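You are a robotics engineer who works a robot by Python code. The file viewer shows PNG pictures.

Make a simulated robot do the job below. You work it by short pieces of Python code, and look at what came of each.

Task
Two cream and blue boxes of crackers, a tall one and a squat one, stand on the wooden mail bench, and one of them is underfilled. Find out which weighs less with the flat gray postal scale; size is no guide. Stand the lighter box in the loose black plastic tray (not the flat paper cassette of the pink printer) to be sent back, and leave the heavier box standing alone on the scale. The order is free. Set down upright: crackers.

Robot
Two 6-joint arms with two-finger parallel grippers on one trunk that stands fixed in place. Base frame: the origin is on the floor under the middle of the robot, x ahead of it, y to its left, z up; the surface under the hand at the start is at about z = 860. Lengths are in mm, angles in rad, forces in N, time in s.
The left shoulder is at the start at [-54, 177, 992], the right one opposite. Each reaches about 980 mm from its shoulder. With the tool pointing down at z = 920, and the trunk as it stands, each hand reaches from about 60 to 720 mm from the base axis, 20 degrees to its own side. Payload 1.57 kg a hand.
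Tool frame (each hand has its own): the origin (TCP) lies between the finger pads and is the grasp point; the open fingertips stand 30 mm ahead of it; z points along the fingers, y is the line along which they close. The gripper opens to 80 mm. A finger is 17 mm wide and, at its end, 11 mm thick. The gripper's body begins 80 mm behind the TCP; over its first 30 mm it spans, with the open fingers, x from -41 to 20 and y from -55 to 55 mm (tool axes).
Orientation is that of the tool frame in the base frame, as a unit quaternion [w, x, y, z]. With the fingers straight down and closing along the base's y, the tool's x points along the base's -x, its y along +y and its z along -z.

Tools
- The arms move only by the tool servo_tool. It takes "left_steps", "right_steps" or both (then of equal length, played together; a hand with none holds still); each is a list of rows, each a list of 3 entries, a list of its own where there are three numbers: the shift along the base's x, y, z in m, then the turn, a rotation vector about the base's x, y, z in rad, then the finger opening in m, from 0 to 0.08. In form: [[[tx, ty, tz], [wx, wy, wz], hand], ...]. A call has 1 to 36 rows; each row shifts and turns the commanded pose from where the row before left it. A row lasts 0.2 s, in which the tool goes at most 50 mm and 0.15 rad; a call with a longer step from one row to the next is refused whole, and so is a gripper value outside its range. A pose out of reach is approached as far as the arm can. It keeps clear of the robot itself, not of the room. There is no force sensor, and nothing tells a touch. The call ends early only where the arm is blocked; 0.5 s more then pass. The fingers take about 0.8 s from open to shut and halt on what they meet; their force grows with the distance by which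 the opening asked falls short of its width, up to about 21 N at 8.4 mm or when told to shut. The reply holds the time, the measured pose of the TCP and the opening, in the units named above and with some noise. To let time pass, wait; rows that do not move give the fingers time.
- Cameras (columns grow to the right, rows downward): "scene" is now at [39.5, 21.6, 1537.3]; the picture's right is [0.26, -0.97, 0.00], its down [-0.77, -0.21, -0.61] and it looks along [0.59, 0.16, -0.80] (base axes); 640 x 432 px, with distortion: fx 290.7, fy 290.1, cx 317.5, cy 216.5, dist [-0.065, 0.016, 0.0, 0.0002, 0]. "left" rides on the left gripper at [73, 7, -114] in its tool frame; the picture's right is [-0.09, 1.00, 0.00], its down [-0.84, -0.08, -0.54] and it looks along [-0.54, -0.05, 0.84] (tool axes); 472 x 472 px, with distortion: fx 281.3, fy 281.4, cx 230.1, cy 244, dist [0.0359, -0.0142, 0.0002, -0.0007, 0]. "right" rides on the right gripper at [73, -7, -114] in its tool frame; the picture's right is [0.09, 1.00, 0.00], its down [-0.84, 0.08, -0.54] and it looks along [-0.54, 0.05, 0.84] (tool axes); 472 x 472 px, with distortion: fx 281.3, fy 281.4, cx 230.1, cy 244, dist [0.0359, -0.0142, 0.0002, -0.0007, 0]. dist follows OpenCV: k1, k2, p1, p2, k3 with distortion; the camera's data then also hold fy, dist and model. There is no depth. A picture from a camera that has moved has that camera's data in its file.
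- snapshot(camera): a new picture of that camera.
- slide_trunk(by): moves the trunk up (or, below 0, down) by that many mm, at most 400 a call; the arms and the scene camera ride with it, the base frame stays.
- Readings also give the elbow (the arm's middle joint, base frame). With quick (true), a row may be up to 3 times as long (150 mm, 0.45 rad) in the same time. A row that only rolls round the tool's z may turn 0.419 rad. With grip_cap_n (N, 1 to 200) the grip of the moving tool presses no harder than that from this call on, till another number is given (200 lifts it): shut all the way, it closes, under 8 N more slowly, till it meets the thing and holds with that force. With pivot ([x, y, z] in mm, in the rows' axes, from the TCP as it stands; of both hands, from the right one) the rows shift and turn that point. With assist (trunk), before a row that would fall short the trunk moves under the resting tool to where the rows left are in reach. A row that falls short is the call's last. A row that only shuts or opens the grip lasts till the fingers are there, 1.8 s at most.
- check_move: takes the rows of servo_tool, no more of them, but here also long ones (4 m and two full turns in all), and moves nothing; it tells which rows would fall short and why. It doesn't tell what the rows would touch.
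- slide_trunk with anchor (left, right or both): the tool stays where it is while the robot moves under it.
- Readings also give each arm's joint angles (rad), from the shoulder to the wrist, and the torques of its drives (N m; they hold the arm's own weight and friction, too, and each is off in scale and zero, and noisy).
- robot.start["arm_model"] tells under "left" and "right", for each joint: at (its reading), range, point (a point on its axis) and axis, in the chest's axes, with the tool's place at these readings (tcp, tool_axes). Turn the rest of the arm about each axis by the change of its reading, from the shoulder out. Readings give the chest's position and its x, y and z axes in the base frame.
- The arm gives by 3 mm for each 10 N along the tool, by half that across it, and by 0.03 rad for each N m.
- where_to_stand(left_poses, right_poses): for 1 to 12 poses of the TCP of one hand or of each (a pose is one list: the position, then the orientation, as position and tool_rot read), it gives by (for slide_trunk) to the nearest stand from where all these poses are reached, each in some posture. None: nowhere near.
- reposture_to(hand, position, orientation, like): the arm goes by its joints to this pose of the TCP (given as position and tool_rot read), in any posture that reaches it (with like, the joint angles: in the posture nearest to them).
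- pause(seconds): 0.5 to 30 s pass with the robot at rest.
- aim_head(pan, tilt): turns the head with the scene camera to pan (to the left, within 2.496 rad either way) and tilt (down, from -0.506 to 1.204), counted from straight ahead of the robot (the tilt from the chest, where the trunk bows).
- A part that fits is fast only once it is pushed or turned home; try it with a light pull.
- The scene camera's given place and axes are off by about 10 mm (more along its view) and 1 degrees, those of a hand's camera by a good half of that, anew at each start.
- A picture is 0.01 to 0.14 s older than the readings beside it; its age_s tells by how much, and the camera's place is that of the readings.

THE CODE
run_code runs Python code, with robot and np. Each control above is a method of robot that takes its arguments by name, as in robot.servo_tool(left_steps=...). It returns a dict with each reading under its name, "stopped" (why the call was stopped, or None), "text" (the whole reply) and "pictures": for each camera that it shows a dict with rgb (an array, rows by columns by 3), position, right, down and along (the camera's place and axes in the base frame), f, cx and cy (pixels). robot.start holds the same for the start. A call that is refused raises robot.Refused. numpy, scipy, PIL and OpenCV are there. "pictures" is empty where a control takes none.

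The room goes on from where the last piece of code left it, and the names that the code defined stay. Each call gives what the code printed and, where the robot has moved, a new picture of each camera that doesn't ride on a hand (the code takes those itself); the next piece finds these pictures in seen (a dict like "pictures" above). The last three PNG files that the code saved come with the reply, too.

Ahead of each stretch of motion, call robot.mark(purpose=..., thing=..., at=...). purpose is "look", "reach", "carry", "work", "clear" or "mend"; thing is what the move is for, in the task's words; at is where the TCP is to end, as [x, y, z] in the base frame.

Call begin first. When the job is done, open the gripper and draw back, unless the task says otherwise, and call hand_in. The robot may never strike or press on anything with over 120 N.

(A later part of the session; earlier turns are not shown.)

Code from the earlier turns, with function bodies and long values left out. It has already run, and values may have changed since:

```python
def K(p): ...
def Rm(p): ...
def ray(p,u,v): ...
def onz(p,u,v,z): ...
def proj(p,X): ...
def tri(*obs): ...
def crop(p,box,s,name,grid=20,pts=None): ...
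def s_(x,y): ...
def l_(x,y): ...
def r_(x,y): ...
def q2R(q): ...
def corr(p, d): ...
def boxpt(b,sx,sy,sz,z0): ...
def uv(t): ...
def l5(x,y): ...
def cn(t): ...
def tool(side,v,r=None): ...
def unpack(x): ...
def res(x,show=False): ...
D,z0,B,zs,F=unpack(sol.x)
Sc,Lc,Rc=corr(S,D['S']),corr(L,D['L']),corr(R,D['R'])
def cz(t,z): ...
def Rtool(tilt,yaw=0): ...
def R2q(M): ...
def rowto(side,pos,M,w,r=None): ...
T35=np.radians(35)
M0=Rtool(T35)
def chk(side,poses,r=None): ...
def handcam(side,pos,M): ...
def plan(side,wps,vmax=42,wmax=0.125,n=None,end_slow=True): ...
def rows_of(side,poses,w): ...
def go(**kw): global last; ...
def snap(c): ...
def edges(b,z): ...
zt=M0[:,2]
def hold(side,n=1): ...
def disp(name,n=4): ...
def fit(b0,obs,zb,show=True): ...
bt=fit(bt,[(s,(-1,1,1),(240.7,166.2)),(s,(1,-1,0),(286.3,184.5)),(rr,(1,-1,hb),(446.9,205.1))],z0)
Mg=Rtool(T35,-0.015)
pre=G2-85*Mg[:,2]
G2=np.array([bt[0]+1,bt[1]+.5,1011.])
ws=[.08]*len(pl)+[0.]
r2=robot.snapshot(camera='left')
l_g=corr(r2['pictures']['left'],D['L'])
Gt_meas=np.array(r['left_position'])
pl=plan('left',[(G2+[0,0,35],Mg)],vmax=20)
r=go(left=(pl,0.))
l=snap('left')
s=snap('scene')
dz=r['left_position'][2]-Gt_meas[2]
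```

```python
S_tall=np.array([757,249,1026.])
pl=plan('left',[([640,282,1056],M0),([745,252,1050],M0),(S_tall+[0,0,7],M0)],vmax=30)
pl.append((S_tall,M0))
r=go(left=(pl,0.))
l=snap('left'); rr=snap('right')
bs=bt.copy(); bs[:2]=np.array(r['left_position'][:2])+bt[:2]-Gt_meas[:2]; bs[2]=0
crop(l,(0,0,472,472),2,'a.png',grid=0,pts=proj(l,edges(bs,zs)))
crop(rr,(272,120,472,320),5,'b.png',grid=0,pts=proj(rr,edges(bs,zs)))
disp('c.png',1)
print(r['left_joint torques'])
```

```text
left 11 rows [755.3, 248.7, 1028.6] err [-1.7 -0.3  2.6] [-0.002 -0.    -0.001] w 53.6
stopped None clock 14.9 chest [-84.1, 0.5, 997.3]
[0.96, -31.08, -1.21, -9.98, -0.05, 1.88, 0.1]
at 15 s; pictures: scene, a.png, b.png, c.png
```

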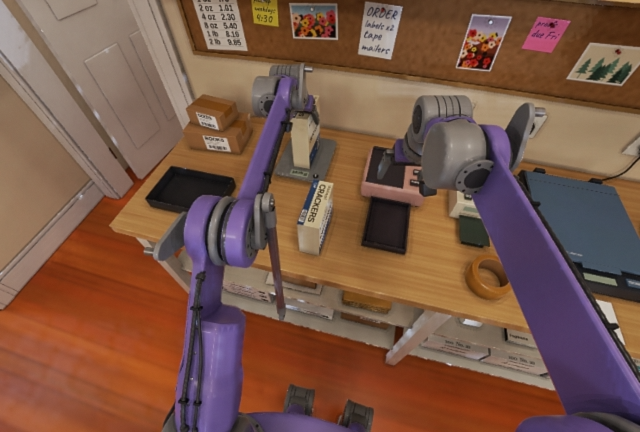

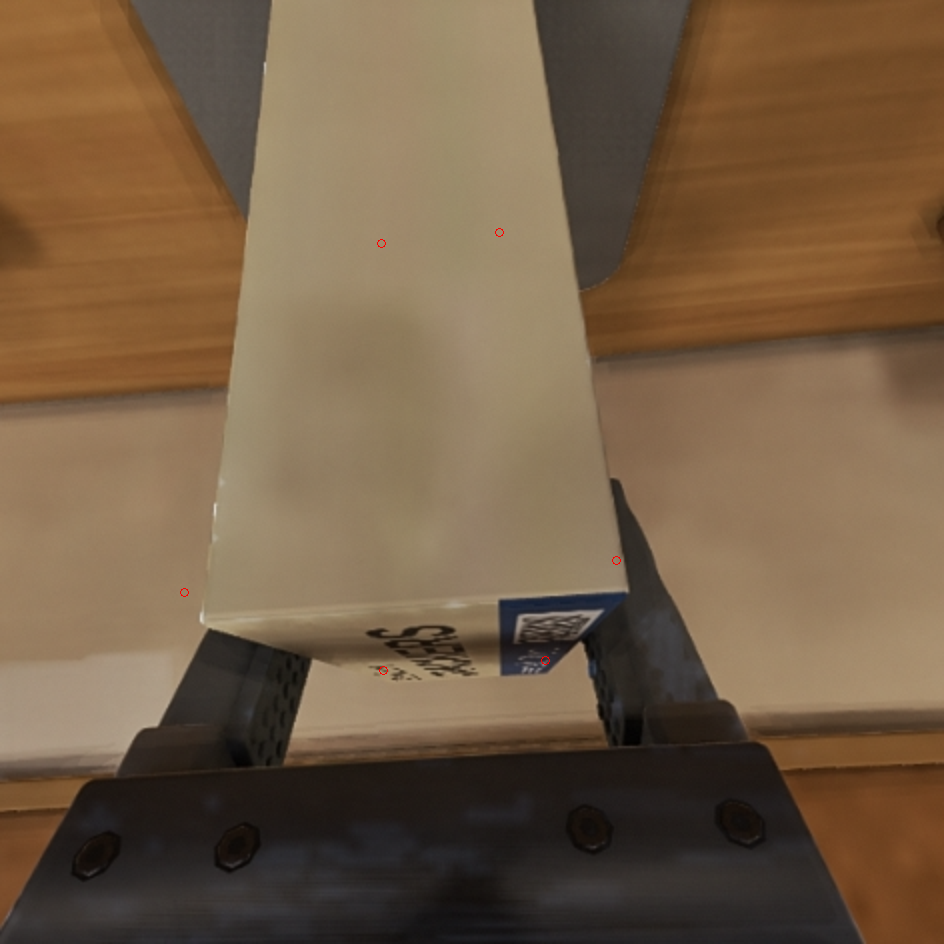

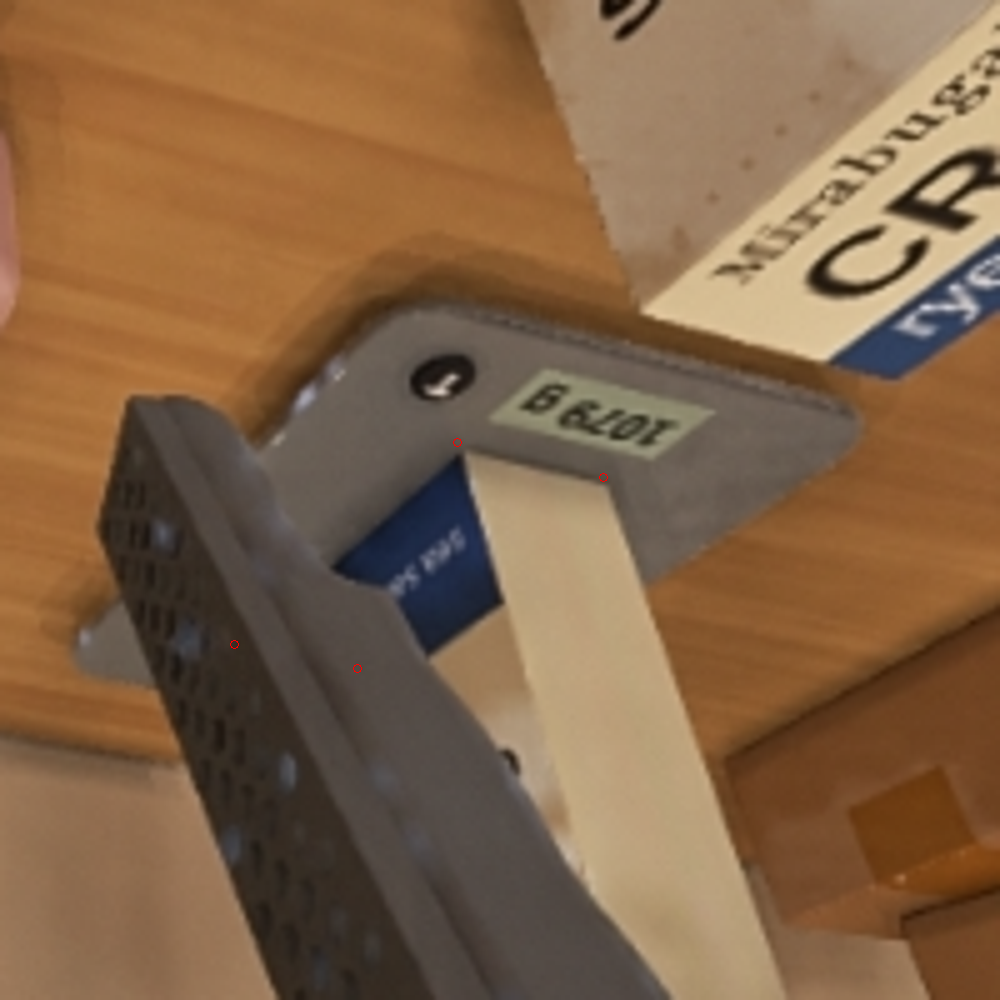

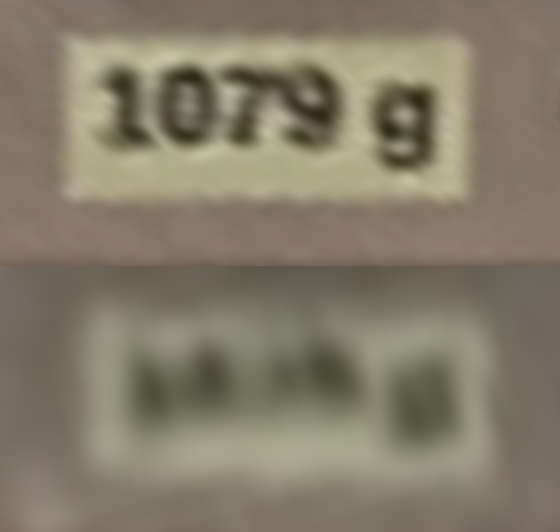

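```python
robot.mark(purpose='clear',thing='tall box of crackers',at=S_tall.tolist())
r=go(left=(hold('left'),.08))
disp('a.png',1)
r=robot.pause(seconds=1.5)
disp('b.png',3)
l=snap('left'); crop(l,(0,0,472,472),2,'c.png',grid=0)
print(r['left_position'],r['left_gripper_width'],r['clock'])
```

```text
left 1 rows [754.3, 249.0, 1026.1] err [-2.7  0.   0.1] [-0.002 -0.    -0.001] w 79.8
stopped None clock 15.8 chest [-84.0, 0.6, 997.1]
[754.4, 249.2, 1026.1] 79.8 17.3
at 17 s; pictures: scene, a.png, b.png, c.png
```

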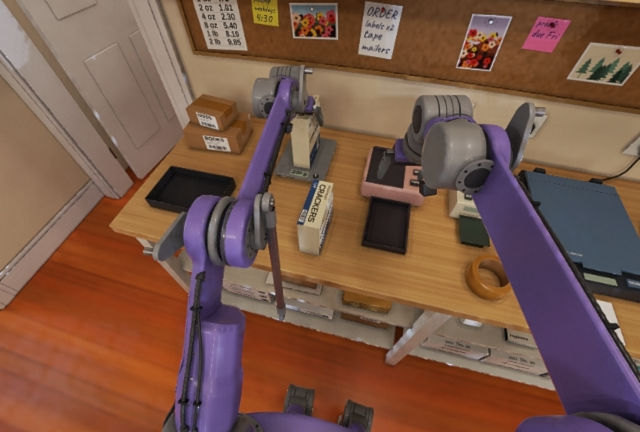

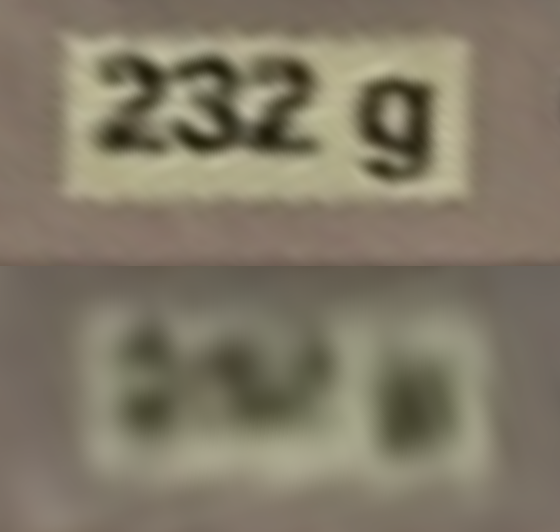

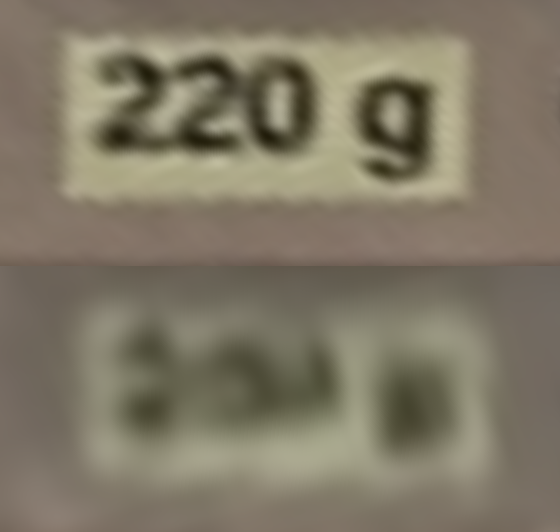

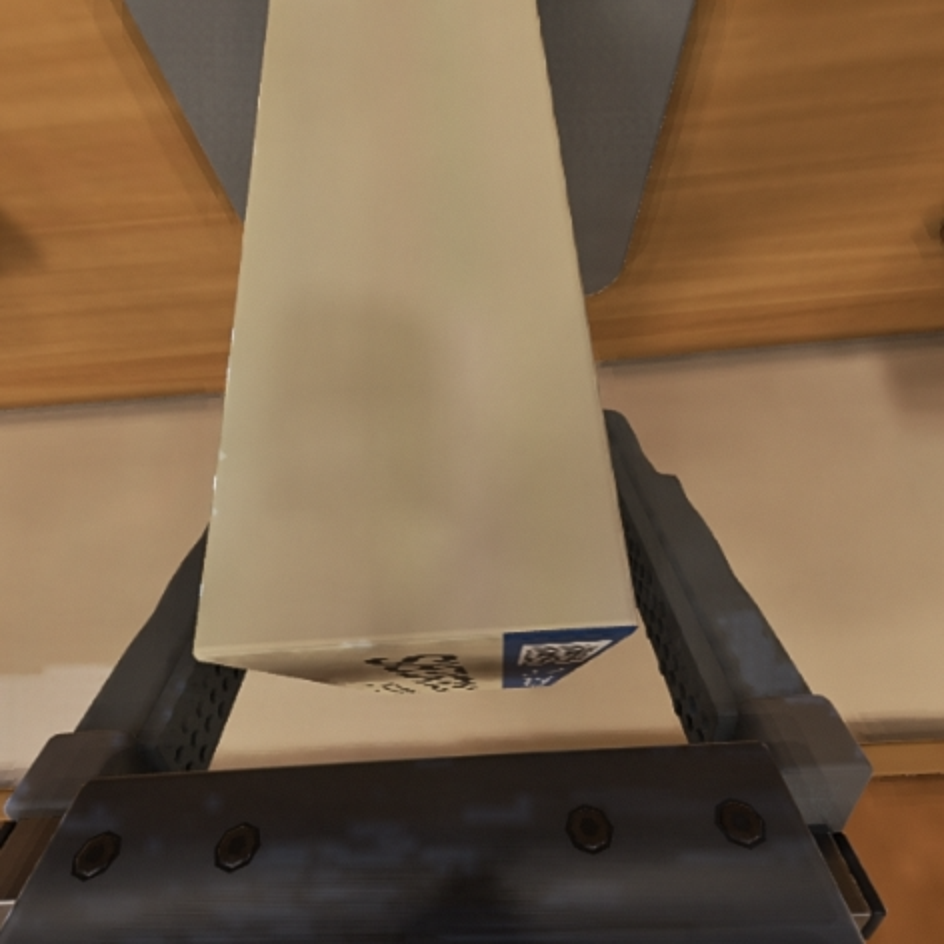

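```python
s=snap('scene')
def s6(x,y): return (200+x/6-.5,100+y/6-.5)
print('parcel bottom near right',onz(s,*s6(238,325),z0),'far right',onz(s,*s6(315,188),z0))
print('from left cam',onz(l_g,726/2,533/2,z0+65),onz(l_g,760/2,346/2,z0),onz(l_g,705/2,443/2,z0))
print('seeds top',tri((Sc,*s6(118,150)),(l_g,803/2,602/2)))
bp=bt.copy(); bp[:3]=735,388,0
crop(s,(140,60,360,270),5,'a.png',grid=0,pts=proj(s,edges(bp,z0)))
disp('b.png',2)
```

```text
parcel bottom near right [719.988 488.146 858.246] far right [852.658 494.03  858.246]
from left cam [914.77  521.125 923.246] [728.773 493.234 858.246] [864.14  501.803 858.246]
seeds top (array([ 649.3,  456.9, 1033. ]), [20.1, 20.1])
at 17 s; pictures: a.png, b.png
```

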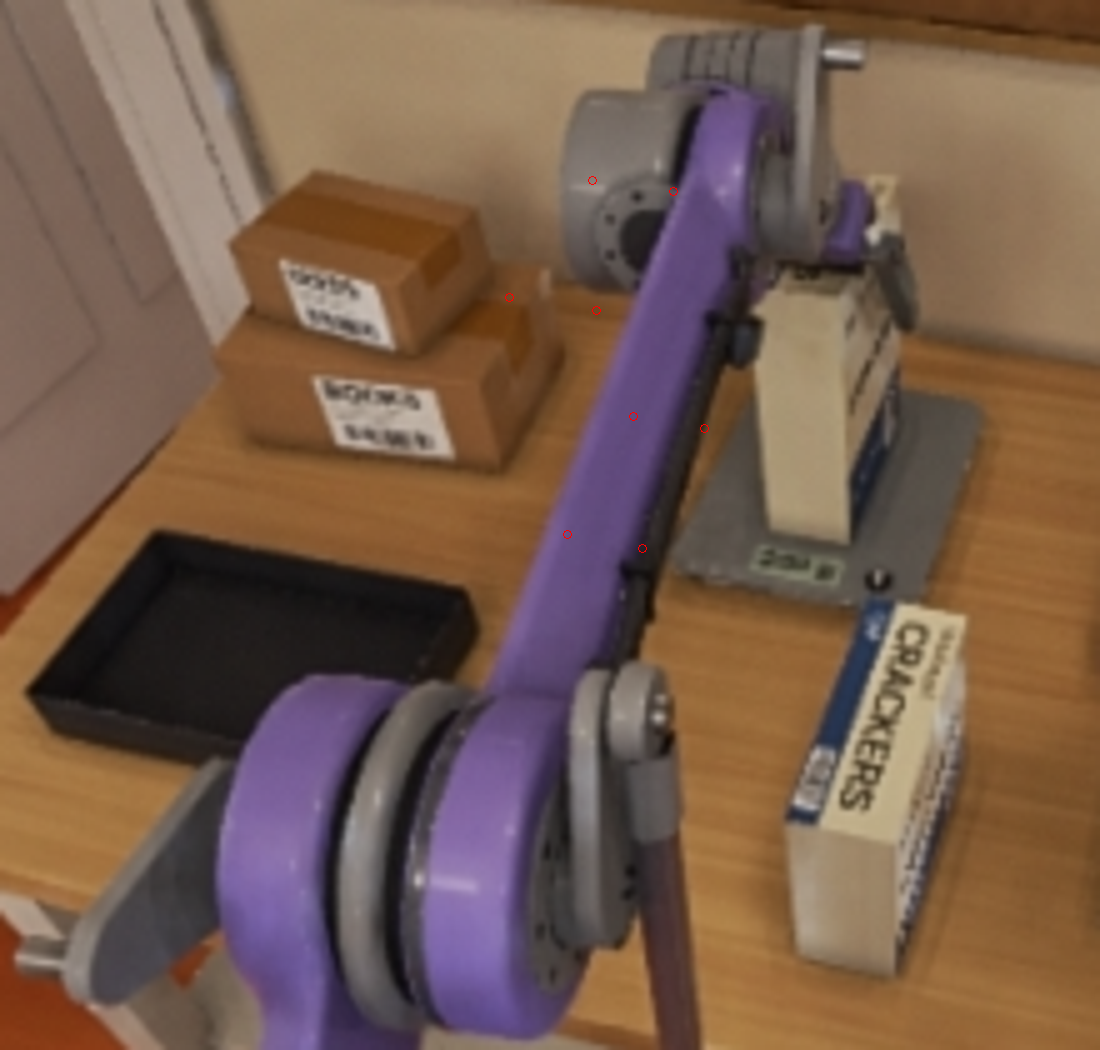

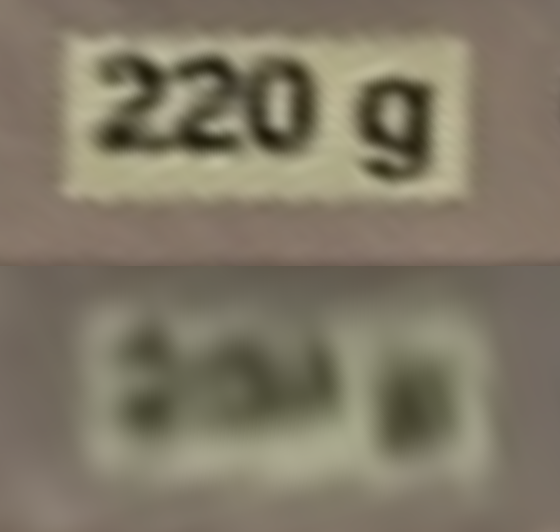

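```python
robot.mark(purpose='reach',thing='tall box of crackers',at=S_tall.tolist())
r=go(left=(hold('left'),0.))
gz=np.array(r['left_position'])
assert 50<r['left_gripper_width']<56
PK=np.array([745,400,gz[2]-17.3])
robot.mark(purpose='carry',thing='tall box of crackers',at=PK.round(1).tolist())
pl=plan('left',[([756,256,1046],M0),([750,325,1052],M0),([746,392,1040],M0),(PK+[0,0,7],M0)],vmax=28)
pl.append((PK,M0))
r=go(left=(pl,0.))
print(r['left_joint torques'])
l=snap('left'); crop(l,(0,0,472,472),2,'a.png',grid=0)
disp('b.png',1)
```

```text
left 1 rows [754.5, 249.3, 1026.1] err [-2.5  0.3  0.1] [-0.002 -0.    -0.001] w 53.9
stopped None clock 18.4 chest [-83.8, 0.7, 997.1]
left 10 rows [743.3, 400.8, 1008.2] err [-1.7  0.8 -0.6] [-0.002 -0.    -0.001] w 53.9
stopped None clock 20.8 chest [-83.6, 0.7, 997.2]
[2.22, -35.91, -1.23, -13.38, 0.26, -0.74, 0.05]
at 21 s; pictures: scene, a.png, b.png
```

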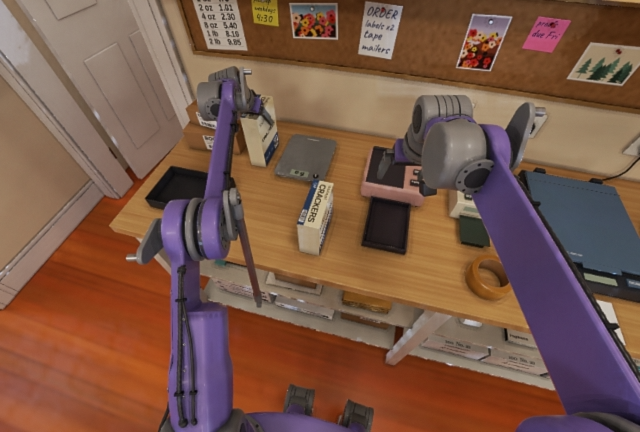

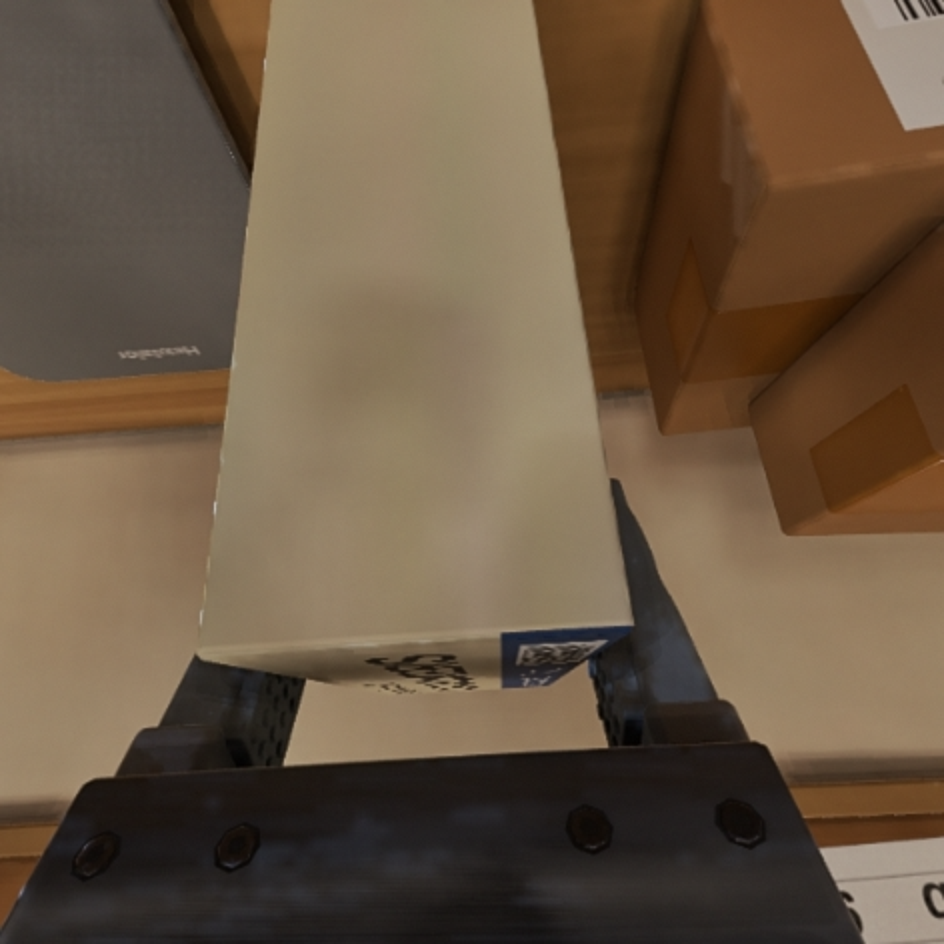

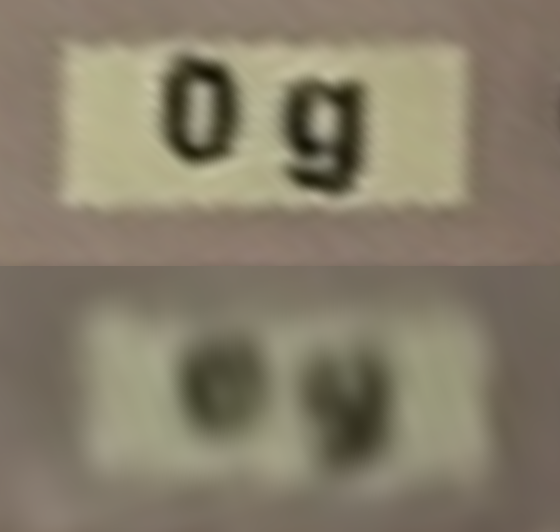

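```python
PK_meas=np.array(r['left_position'])
robot.mark(purpose='clear',thing='tall box of crackers',at=[635,388,1055])
r=go(left=(hold('left'),.08))
print(r['left_joint torques'])
G_sq=np.array([472.5,140.5,951.])
pre=G_sq-95*zt
robot.mark(purpose='reach',thing='squat box of crackers',at=G_sq.tolist())
pl=plan('left',[([690,400,1034],M0),([632,390,1055],M0),([490,215,1062],M0),(pre,M0)],vmax=44)
r=go(left=(pl,.08))
l=snap('left'); s=snap('scene')
crop(l,(0,0,472,472),2,'a.png',grid=0,pts=proj(l,edges(B['sq'],z0)))
bp=bt.copy(); bp[:3]=745,400,0
crop(s,(200,60,380,270),5,'b.png',grid=0,pts=proj(s,edges(bp,z0)))
```

```text
left 1 rows [742.8, 401.0, 1008.1] err [-2.2  1.  -0.7] [-0.003  0.003  0.001] w 79.8
stopped None clock 21.6 chest [-83.8, 0.7, 997.2]
[2.09, -34.49, -1.24, -12.67, 0.31, -0.51, 0.05]
left 13 rows [415.3, 140.1, 1027.8] err [-2.7 -0.4 -1. ] [-0.001  0.002  0.004] w 79.8
stopped None clock 24.7 chest [-83.7, 0.7, 997.2]
at 25 s; pictures: scene, a.png, b.png
```

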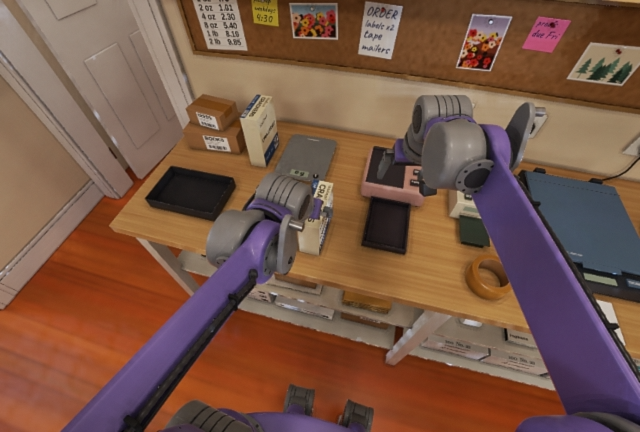

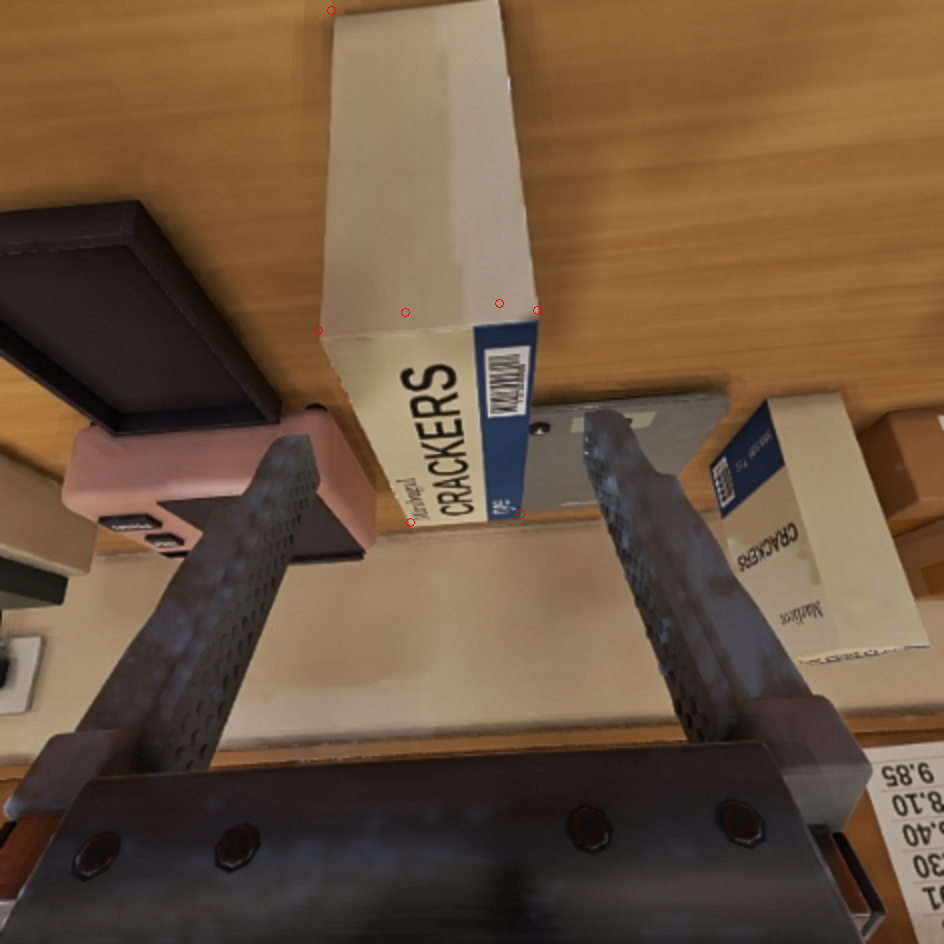

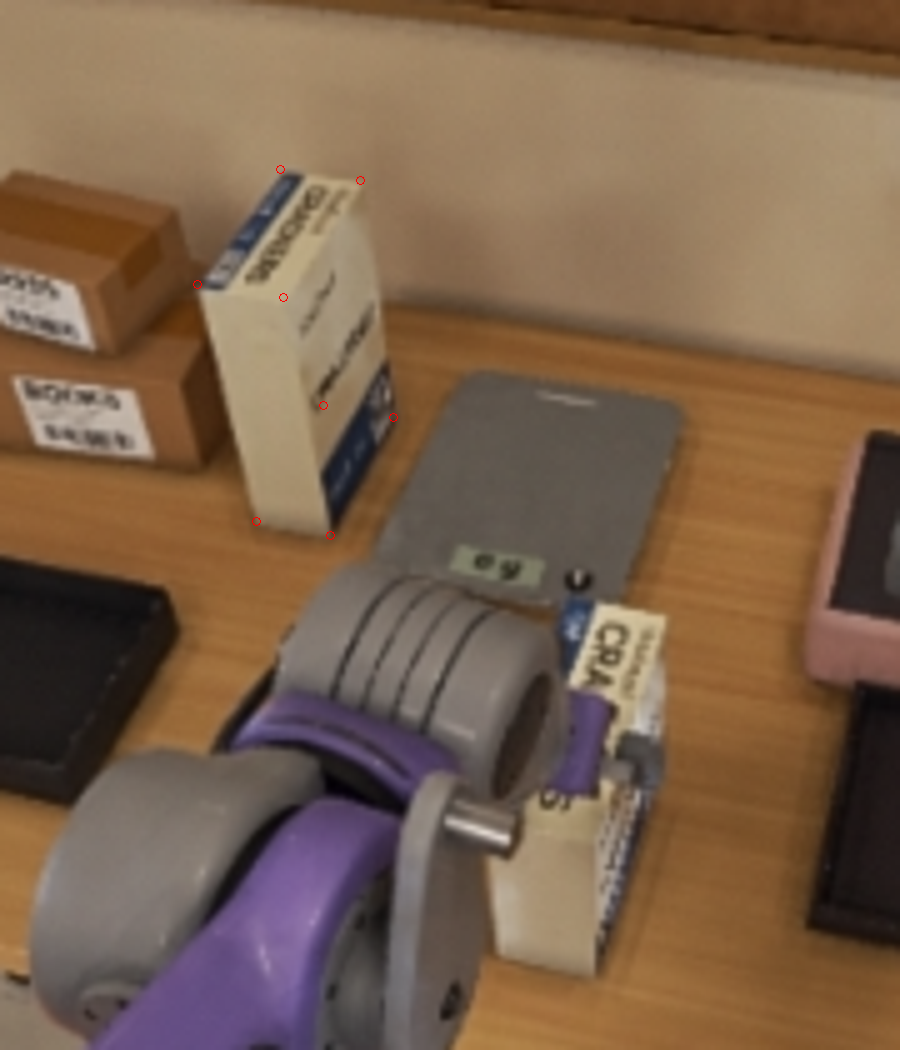

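```python
G_sq=np.array([473.5,140.7,952.5])
pl=plan('left',[(G_sq,M0)],vmax=36)
ws=[.08]*len(pl)+[0.]; pl=pl+[pl[-1]]
r=go(left=(pl,ws))
Gs_meas=np.array(r['left_position']); print(r['left_joint torques'])
assert 50<r['left_gripper_width']<57
l=snap('left'); crop(l,(0,0,472,472),2,'a.png',grid=0,pts=proj(l,edges(B['sq'],z0)))
S_sq=np.array([765,249,Gs_meas[2]+17.0])
robot.mark(purpose='carry',thing='squat box of crackers',at=S_sq.round(1).tolist())
pl=plan('left',[(G_sq+[6,3,35],M0)],vmax=22)
r=go(left=(pl,0.)); print(r['left_joint torques'])
l=snap('left'); crop(l,(0,0,472,472),2,'b.png',grid=0)
```

```text
left 6 rows [473.6, 140.3, 952.3] err [ 0.1 -0.4 -0.2] [-0.001  0.002  0.002] w 53.8
stopped None clock 27.2 chest [-83.8, 0.7, 997.1]
[0.31, -14.1, -1.29, -10.81, -0.26, -0.93, 0.06]
left 3 rows [478.8, 144.1, 987.7] err [-0.7  0.4  0.2] [-0.001  0.002  0.002] w 53.8
stopped None clock 28.1 chest [-83.6, 0.7, 997.2]
[0.27, -14.44, -1.03, -11.98, -0.24, -1.03, 0.08]
at 28 s; pictures: scene, a.png, b.png
```

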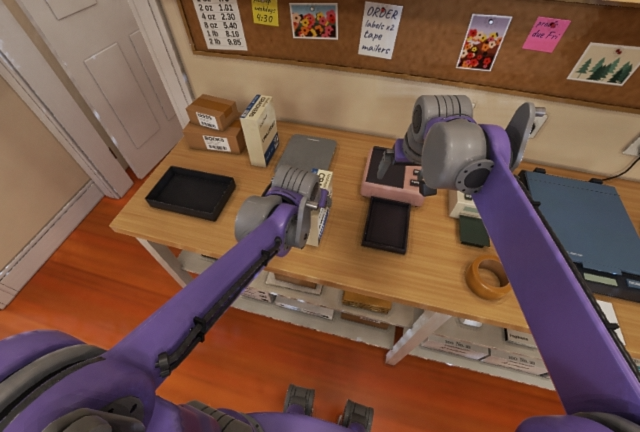

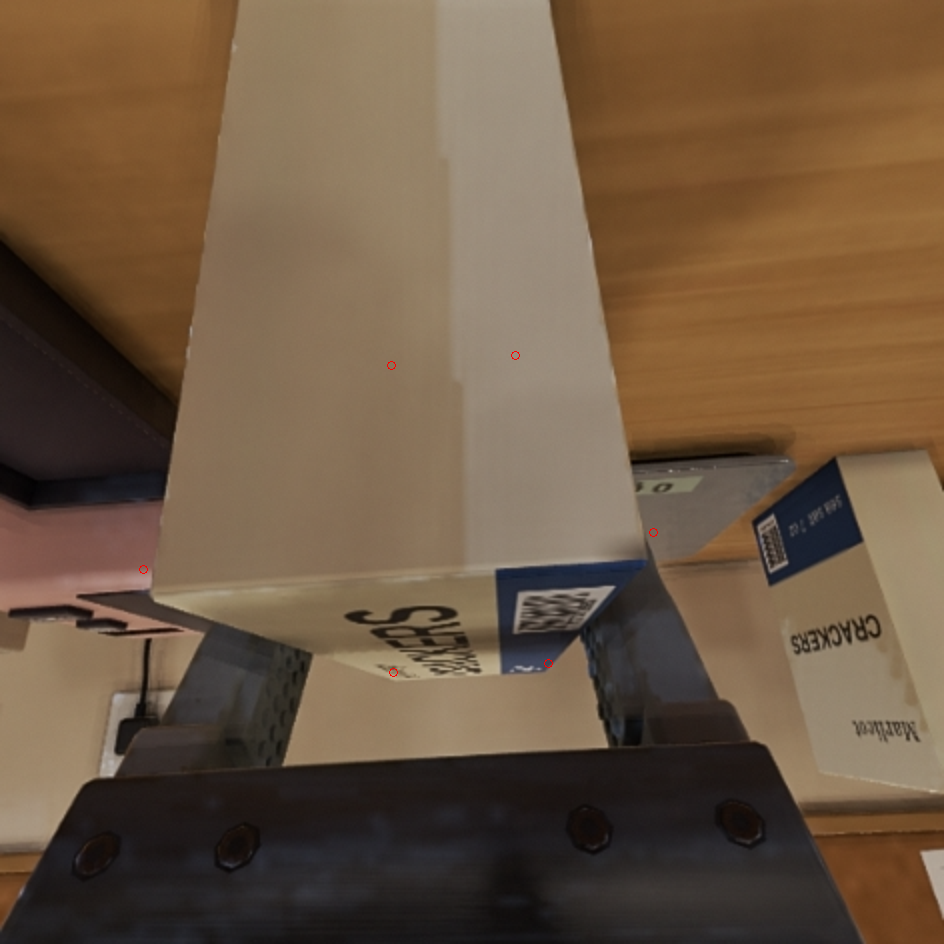

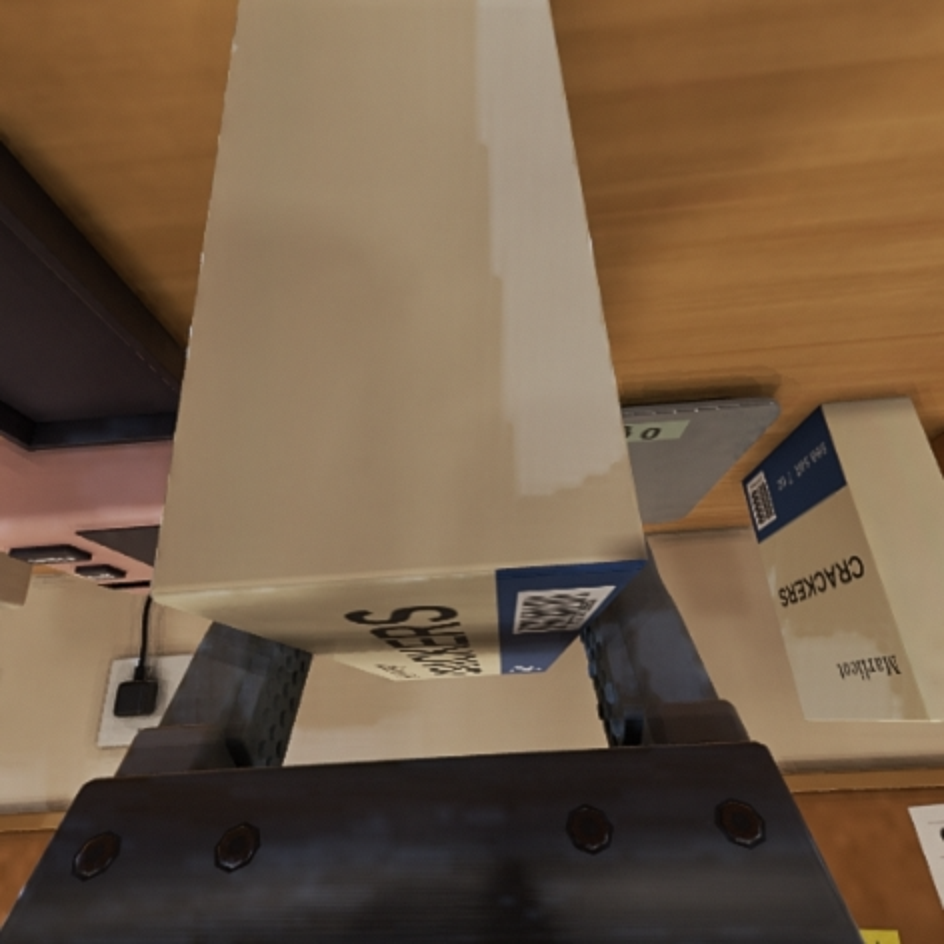

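```python
S_sq=np.array([766,249,Gs_meas[2]+17.3])
pl=plan('left',[([620,212,1002],M0),([754,247,994],M0),(S_sq+[0,0,7],M0)],vmax=32)
pl.append((S_sq,M0))
r=go(left=(pl,0.)); print(r['left_joint torques'])
l=snap('left'); rr=snap('right')
crop(l,(0,0,472,472),2,'a.png',grid=0)
crop(rr,(272,120,472,320),5,'b.png',grid=0)
disp('c.png',1)
```

```text
left 13 rows [765.0, 247.8, 970.3] err [-1.  -1.2  0.7] [-0.001 -0.     0.002] w 53.8
stopped None clock 31.1 chest [-83.9, 0.6, 997.2]
[1.63, -32.71, -1.18, -12.9, -0.12, -0.17, 0.07]
at 31 s; pictures: scene, a.png, b.png, c.png
```

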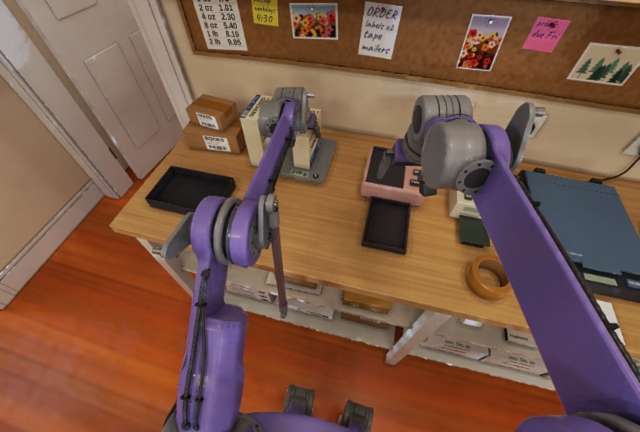

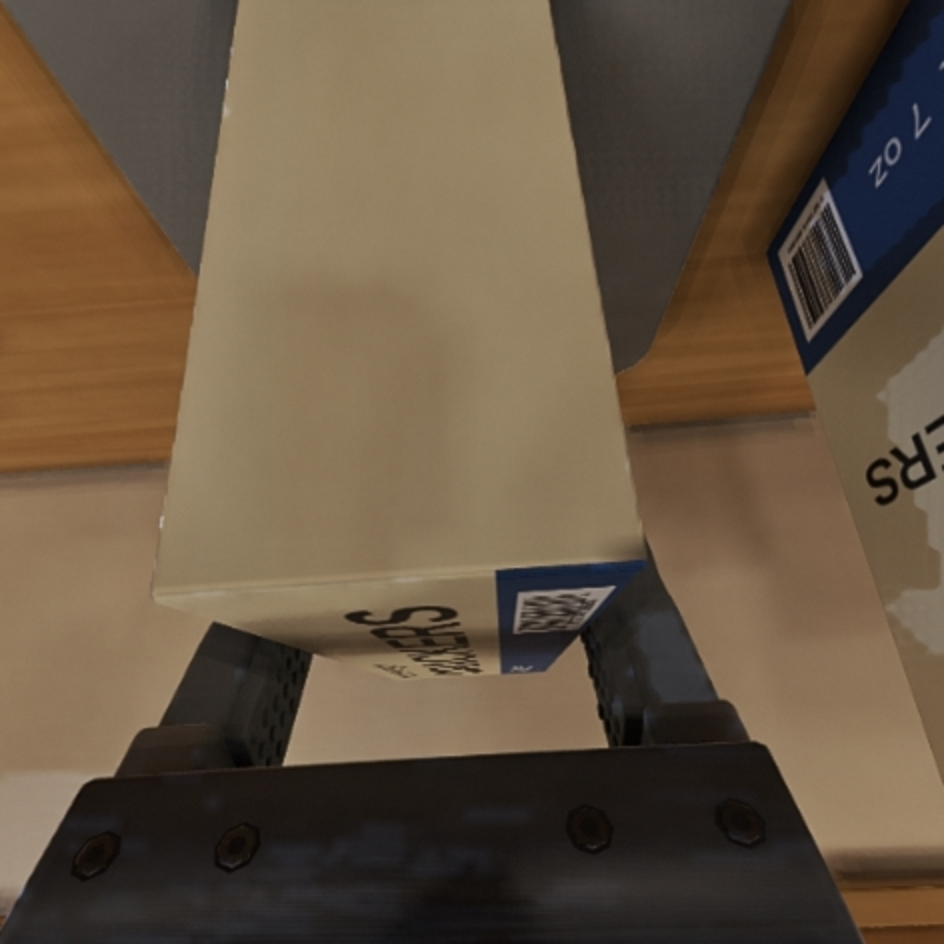

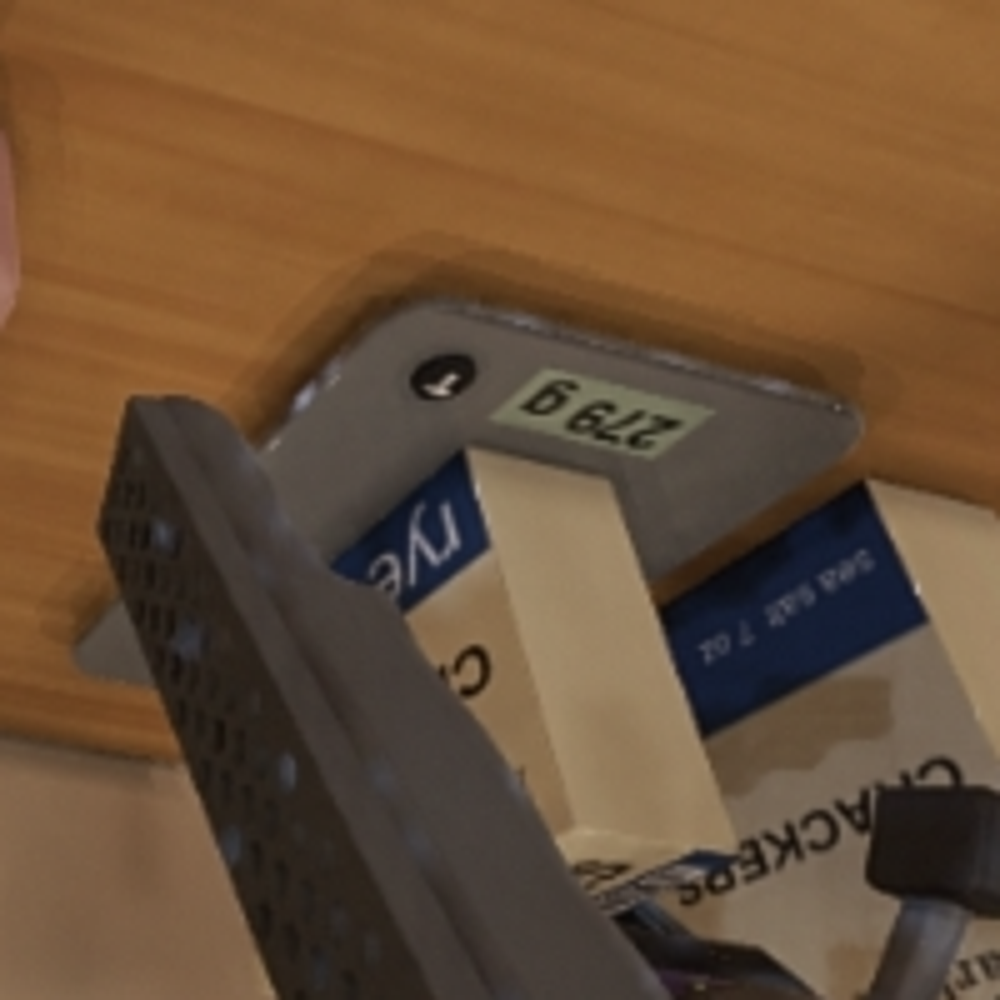

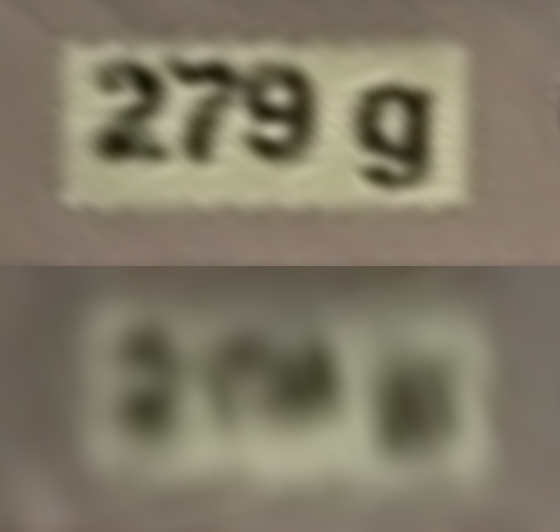

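```python
robot.mark(purpose='clear',thing='squat box of crackers',at=S_sq.round(1).tolist())
r=go(left=(hold('left'),.08))
disp('a.png',1)
r=robot.pause(seconds=1.5)
disp('b.png',3)
l=snap('left'); crop(l,(0,0,472,472),2,'c.png',grid=0)
print(r['left_position'],r['left_gripper_width'],r['clock'])
```

```text
left 1 rows [764.5, 248.3, 970.0] err [-1.5 -0.7  0.4] [-0.001 -0.     0.002] w 79.7
stopped None clock 31.8 chest [-83.8, 0.7, 997.1]
[764.5, 248.3, 970.1] 79.7 33.3
at 33 s; pictures: scene, a.png, b.png, c.png
```

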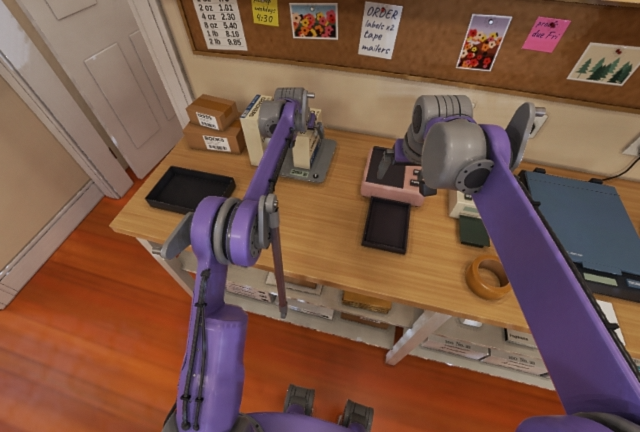

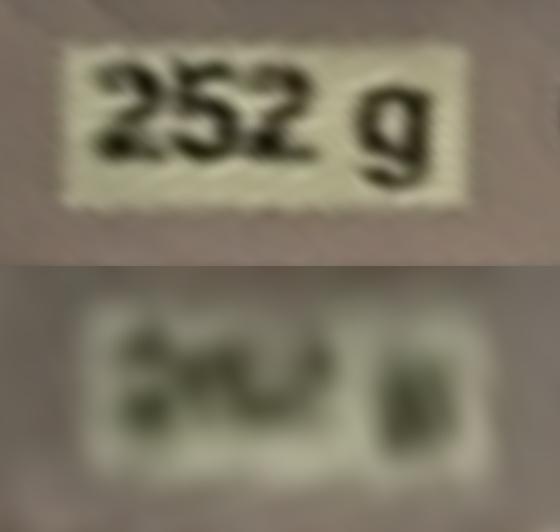

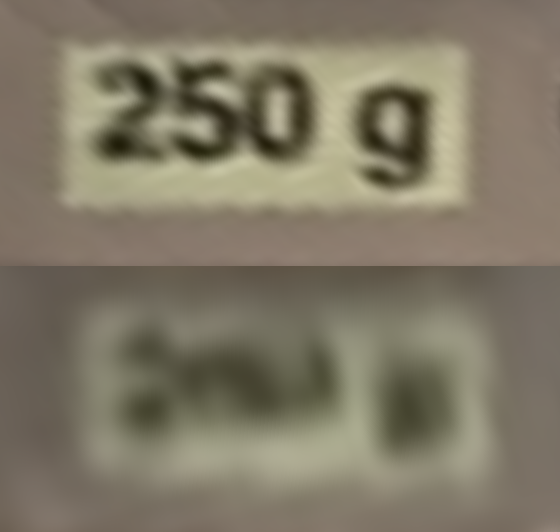

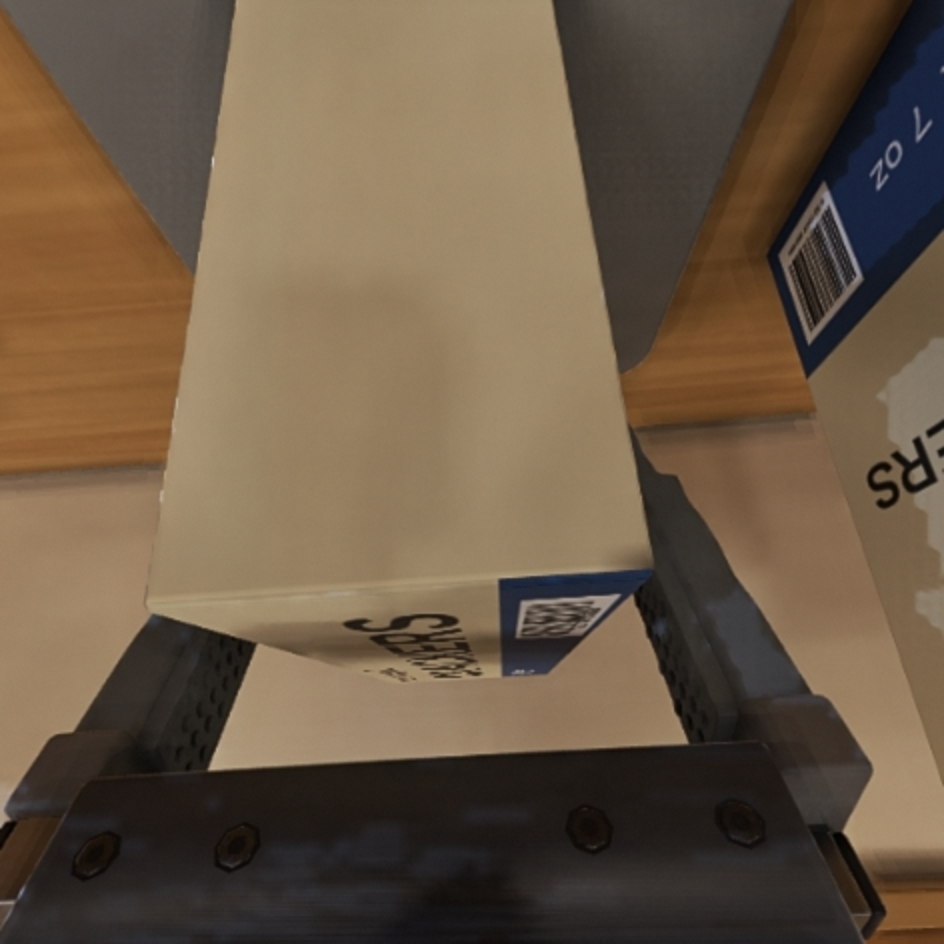

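```python
G3=np.array([745.5,400.8,1010.5]); pre=G3-95*zt
robot.mark(purpose='reach',thing='tall box of crackers',at=G3.tolist())
pl=plan('left',[([722,250,1040],M0),([690,305,1092],M0),(pre+[-3,-22,8],M0),(pre,M0)],vmax=42)
r=go(left=(pl,.08))
l=snap('left'); s=snap('scene')
bp=bt.copy(); bp[:3]=745,400.8,0
crop(l,(0,0,472,472),2,'a.png',grid=0,pts=proj(l,edges(bp,z0)))
tr=B['tray']
crop(s,(130,140,260,240),7,'b.png',grid=0,pts=proj(s,edges(tr,z0)))
disp('c.png',3)
```

```text
left 9 rows [690.1, 401.9, 1088.2] err [-0.9  1.1 -0.1] [-0.003 -0.     0.001] w 79.7
stopped None clock 35.6 chest [-83.9, 0.7, 997.1]
at 36 s; pictures: scene, a.png, b.png, c.png
```

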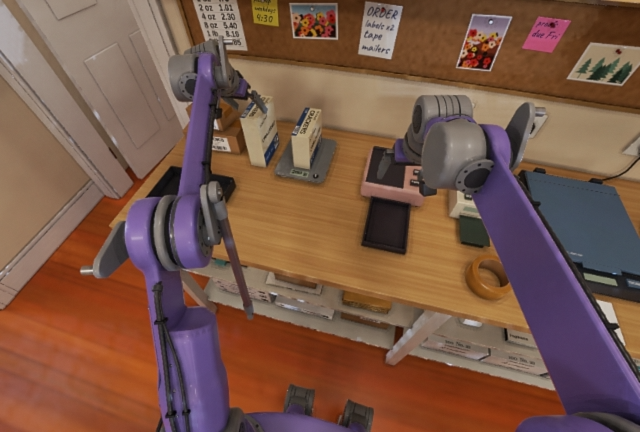

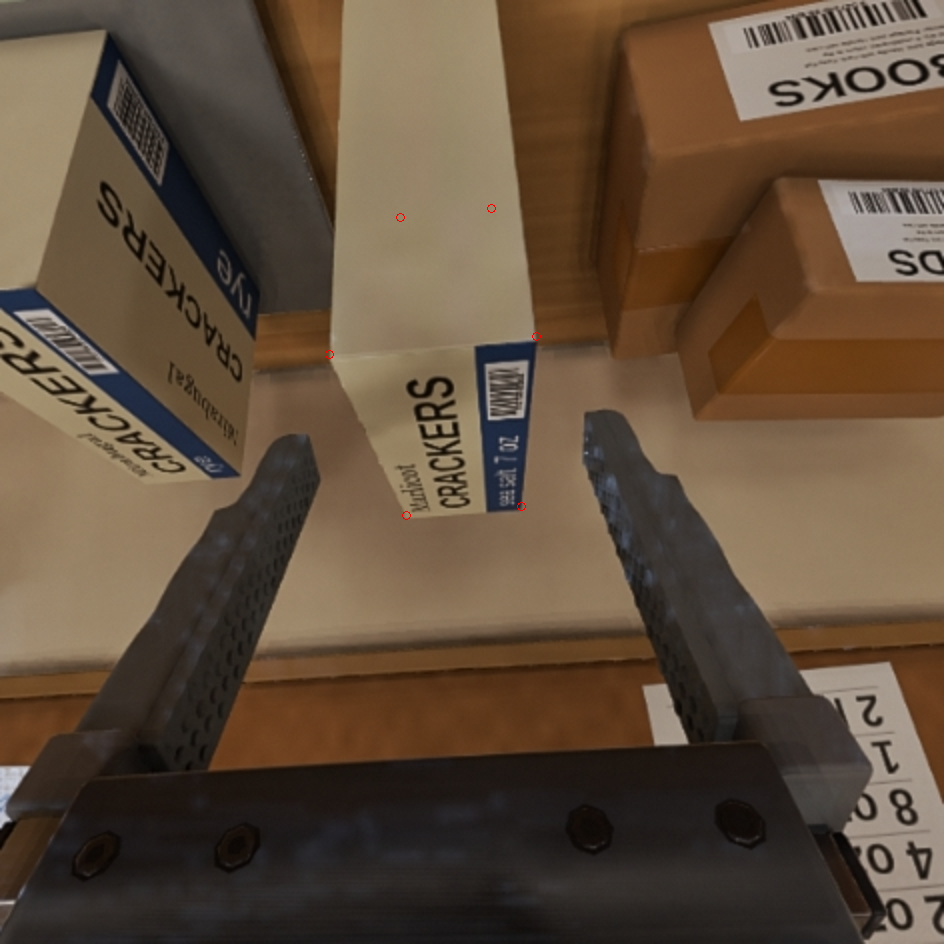

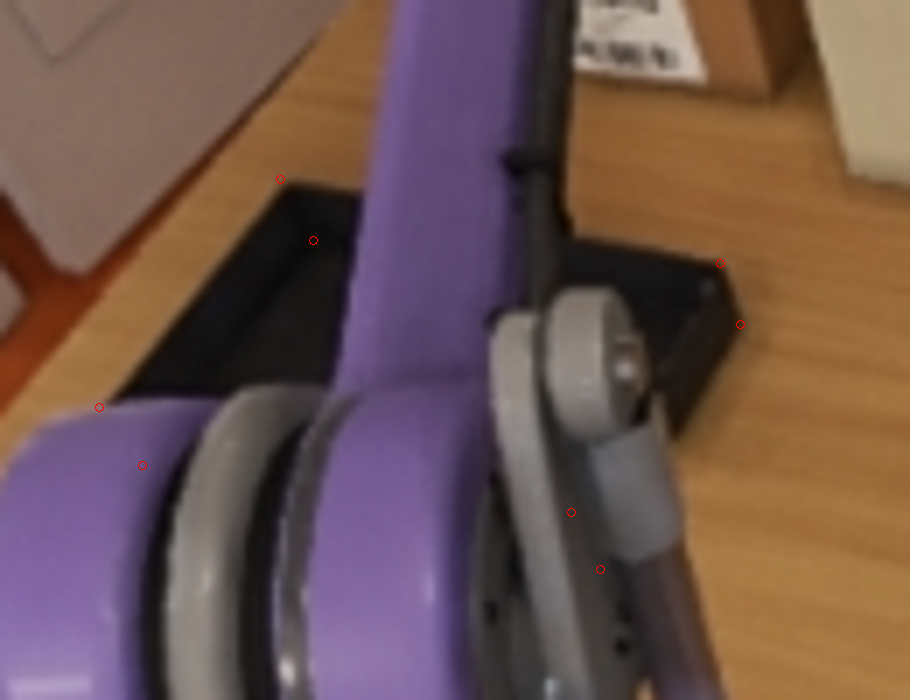

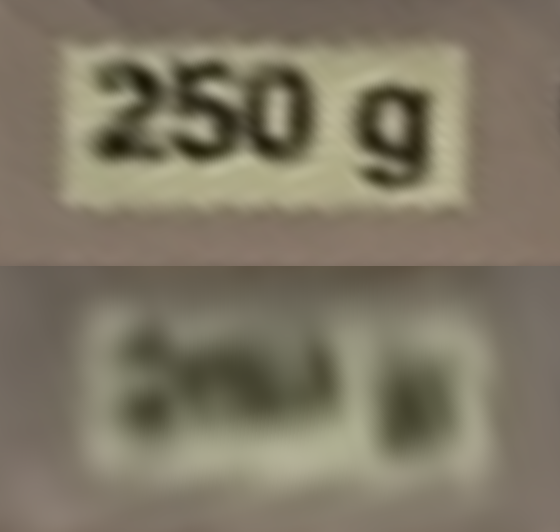

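```python
G3=np.array([746,400.8,1011.])
pl=plan('left',[(G3,M0)],vmax=36)
ws=[.08]*len(pl)+[0.]; pl=pl+[pl[-1]]
r=go(left=(pl,ws))
G3_meas=np.array(r['left_position']); print(r['left_joint torques'])
assert 50<r['left_gripper_width']<57
l=snap('left'); crop(l,(0,0,472,472),2,'a.png',grid=0,pts=proj(l,edges(bp,z0)))
TR=np.array([502,548,G3_meas[2]+3.])
robot.mark(purpose='carry',thing='tall (lighter) box of crackers',at=TR.round(1).tolist())
pl=plan('left',[(G3+[-10,0,38],M0)],vmax=22)
r=go(left=(pl,0.)); print(r['left_joint torques'])
l=snap('left'); crop(l,(0,0,472,472),2,'b.png',grid=0)
```

```text
left 6 rows [744.6, 400.3, 1010.6] err [-1.4 -0.5 -0.4] [-0.001 -0.003 -0.003] w 53.9
stopped None clock 38.1 chest [-83.8, 0.7, 997.1]
[1.93, -34.17, -1.08, -13.0, 0.29, -0.62, 0.03]
left 4 rows [734.2, 401.7, 1048.4] err [-1.8  0.9 -0.6] [-0.004 -0.     0.001] w 53.9
stopped None clock 39.2 chest [-83.7, 0.8, 997.2]
[2.09, -34.32, -1.27, -12.88, 0.54, -0.83, 0.0]
at 39 s; pictures: scene, a.png, b.png
```

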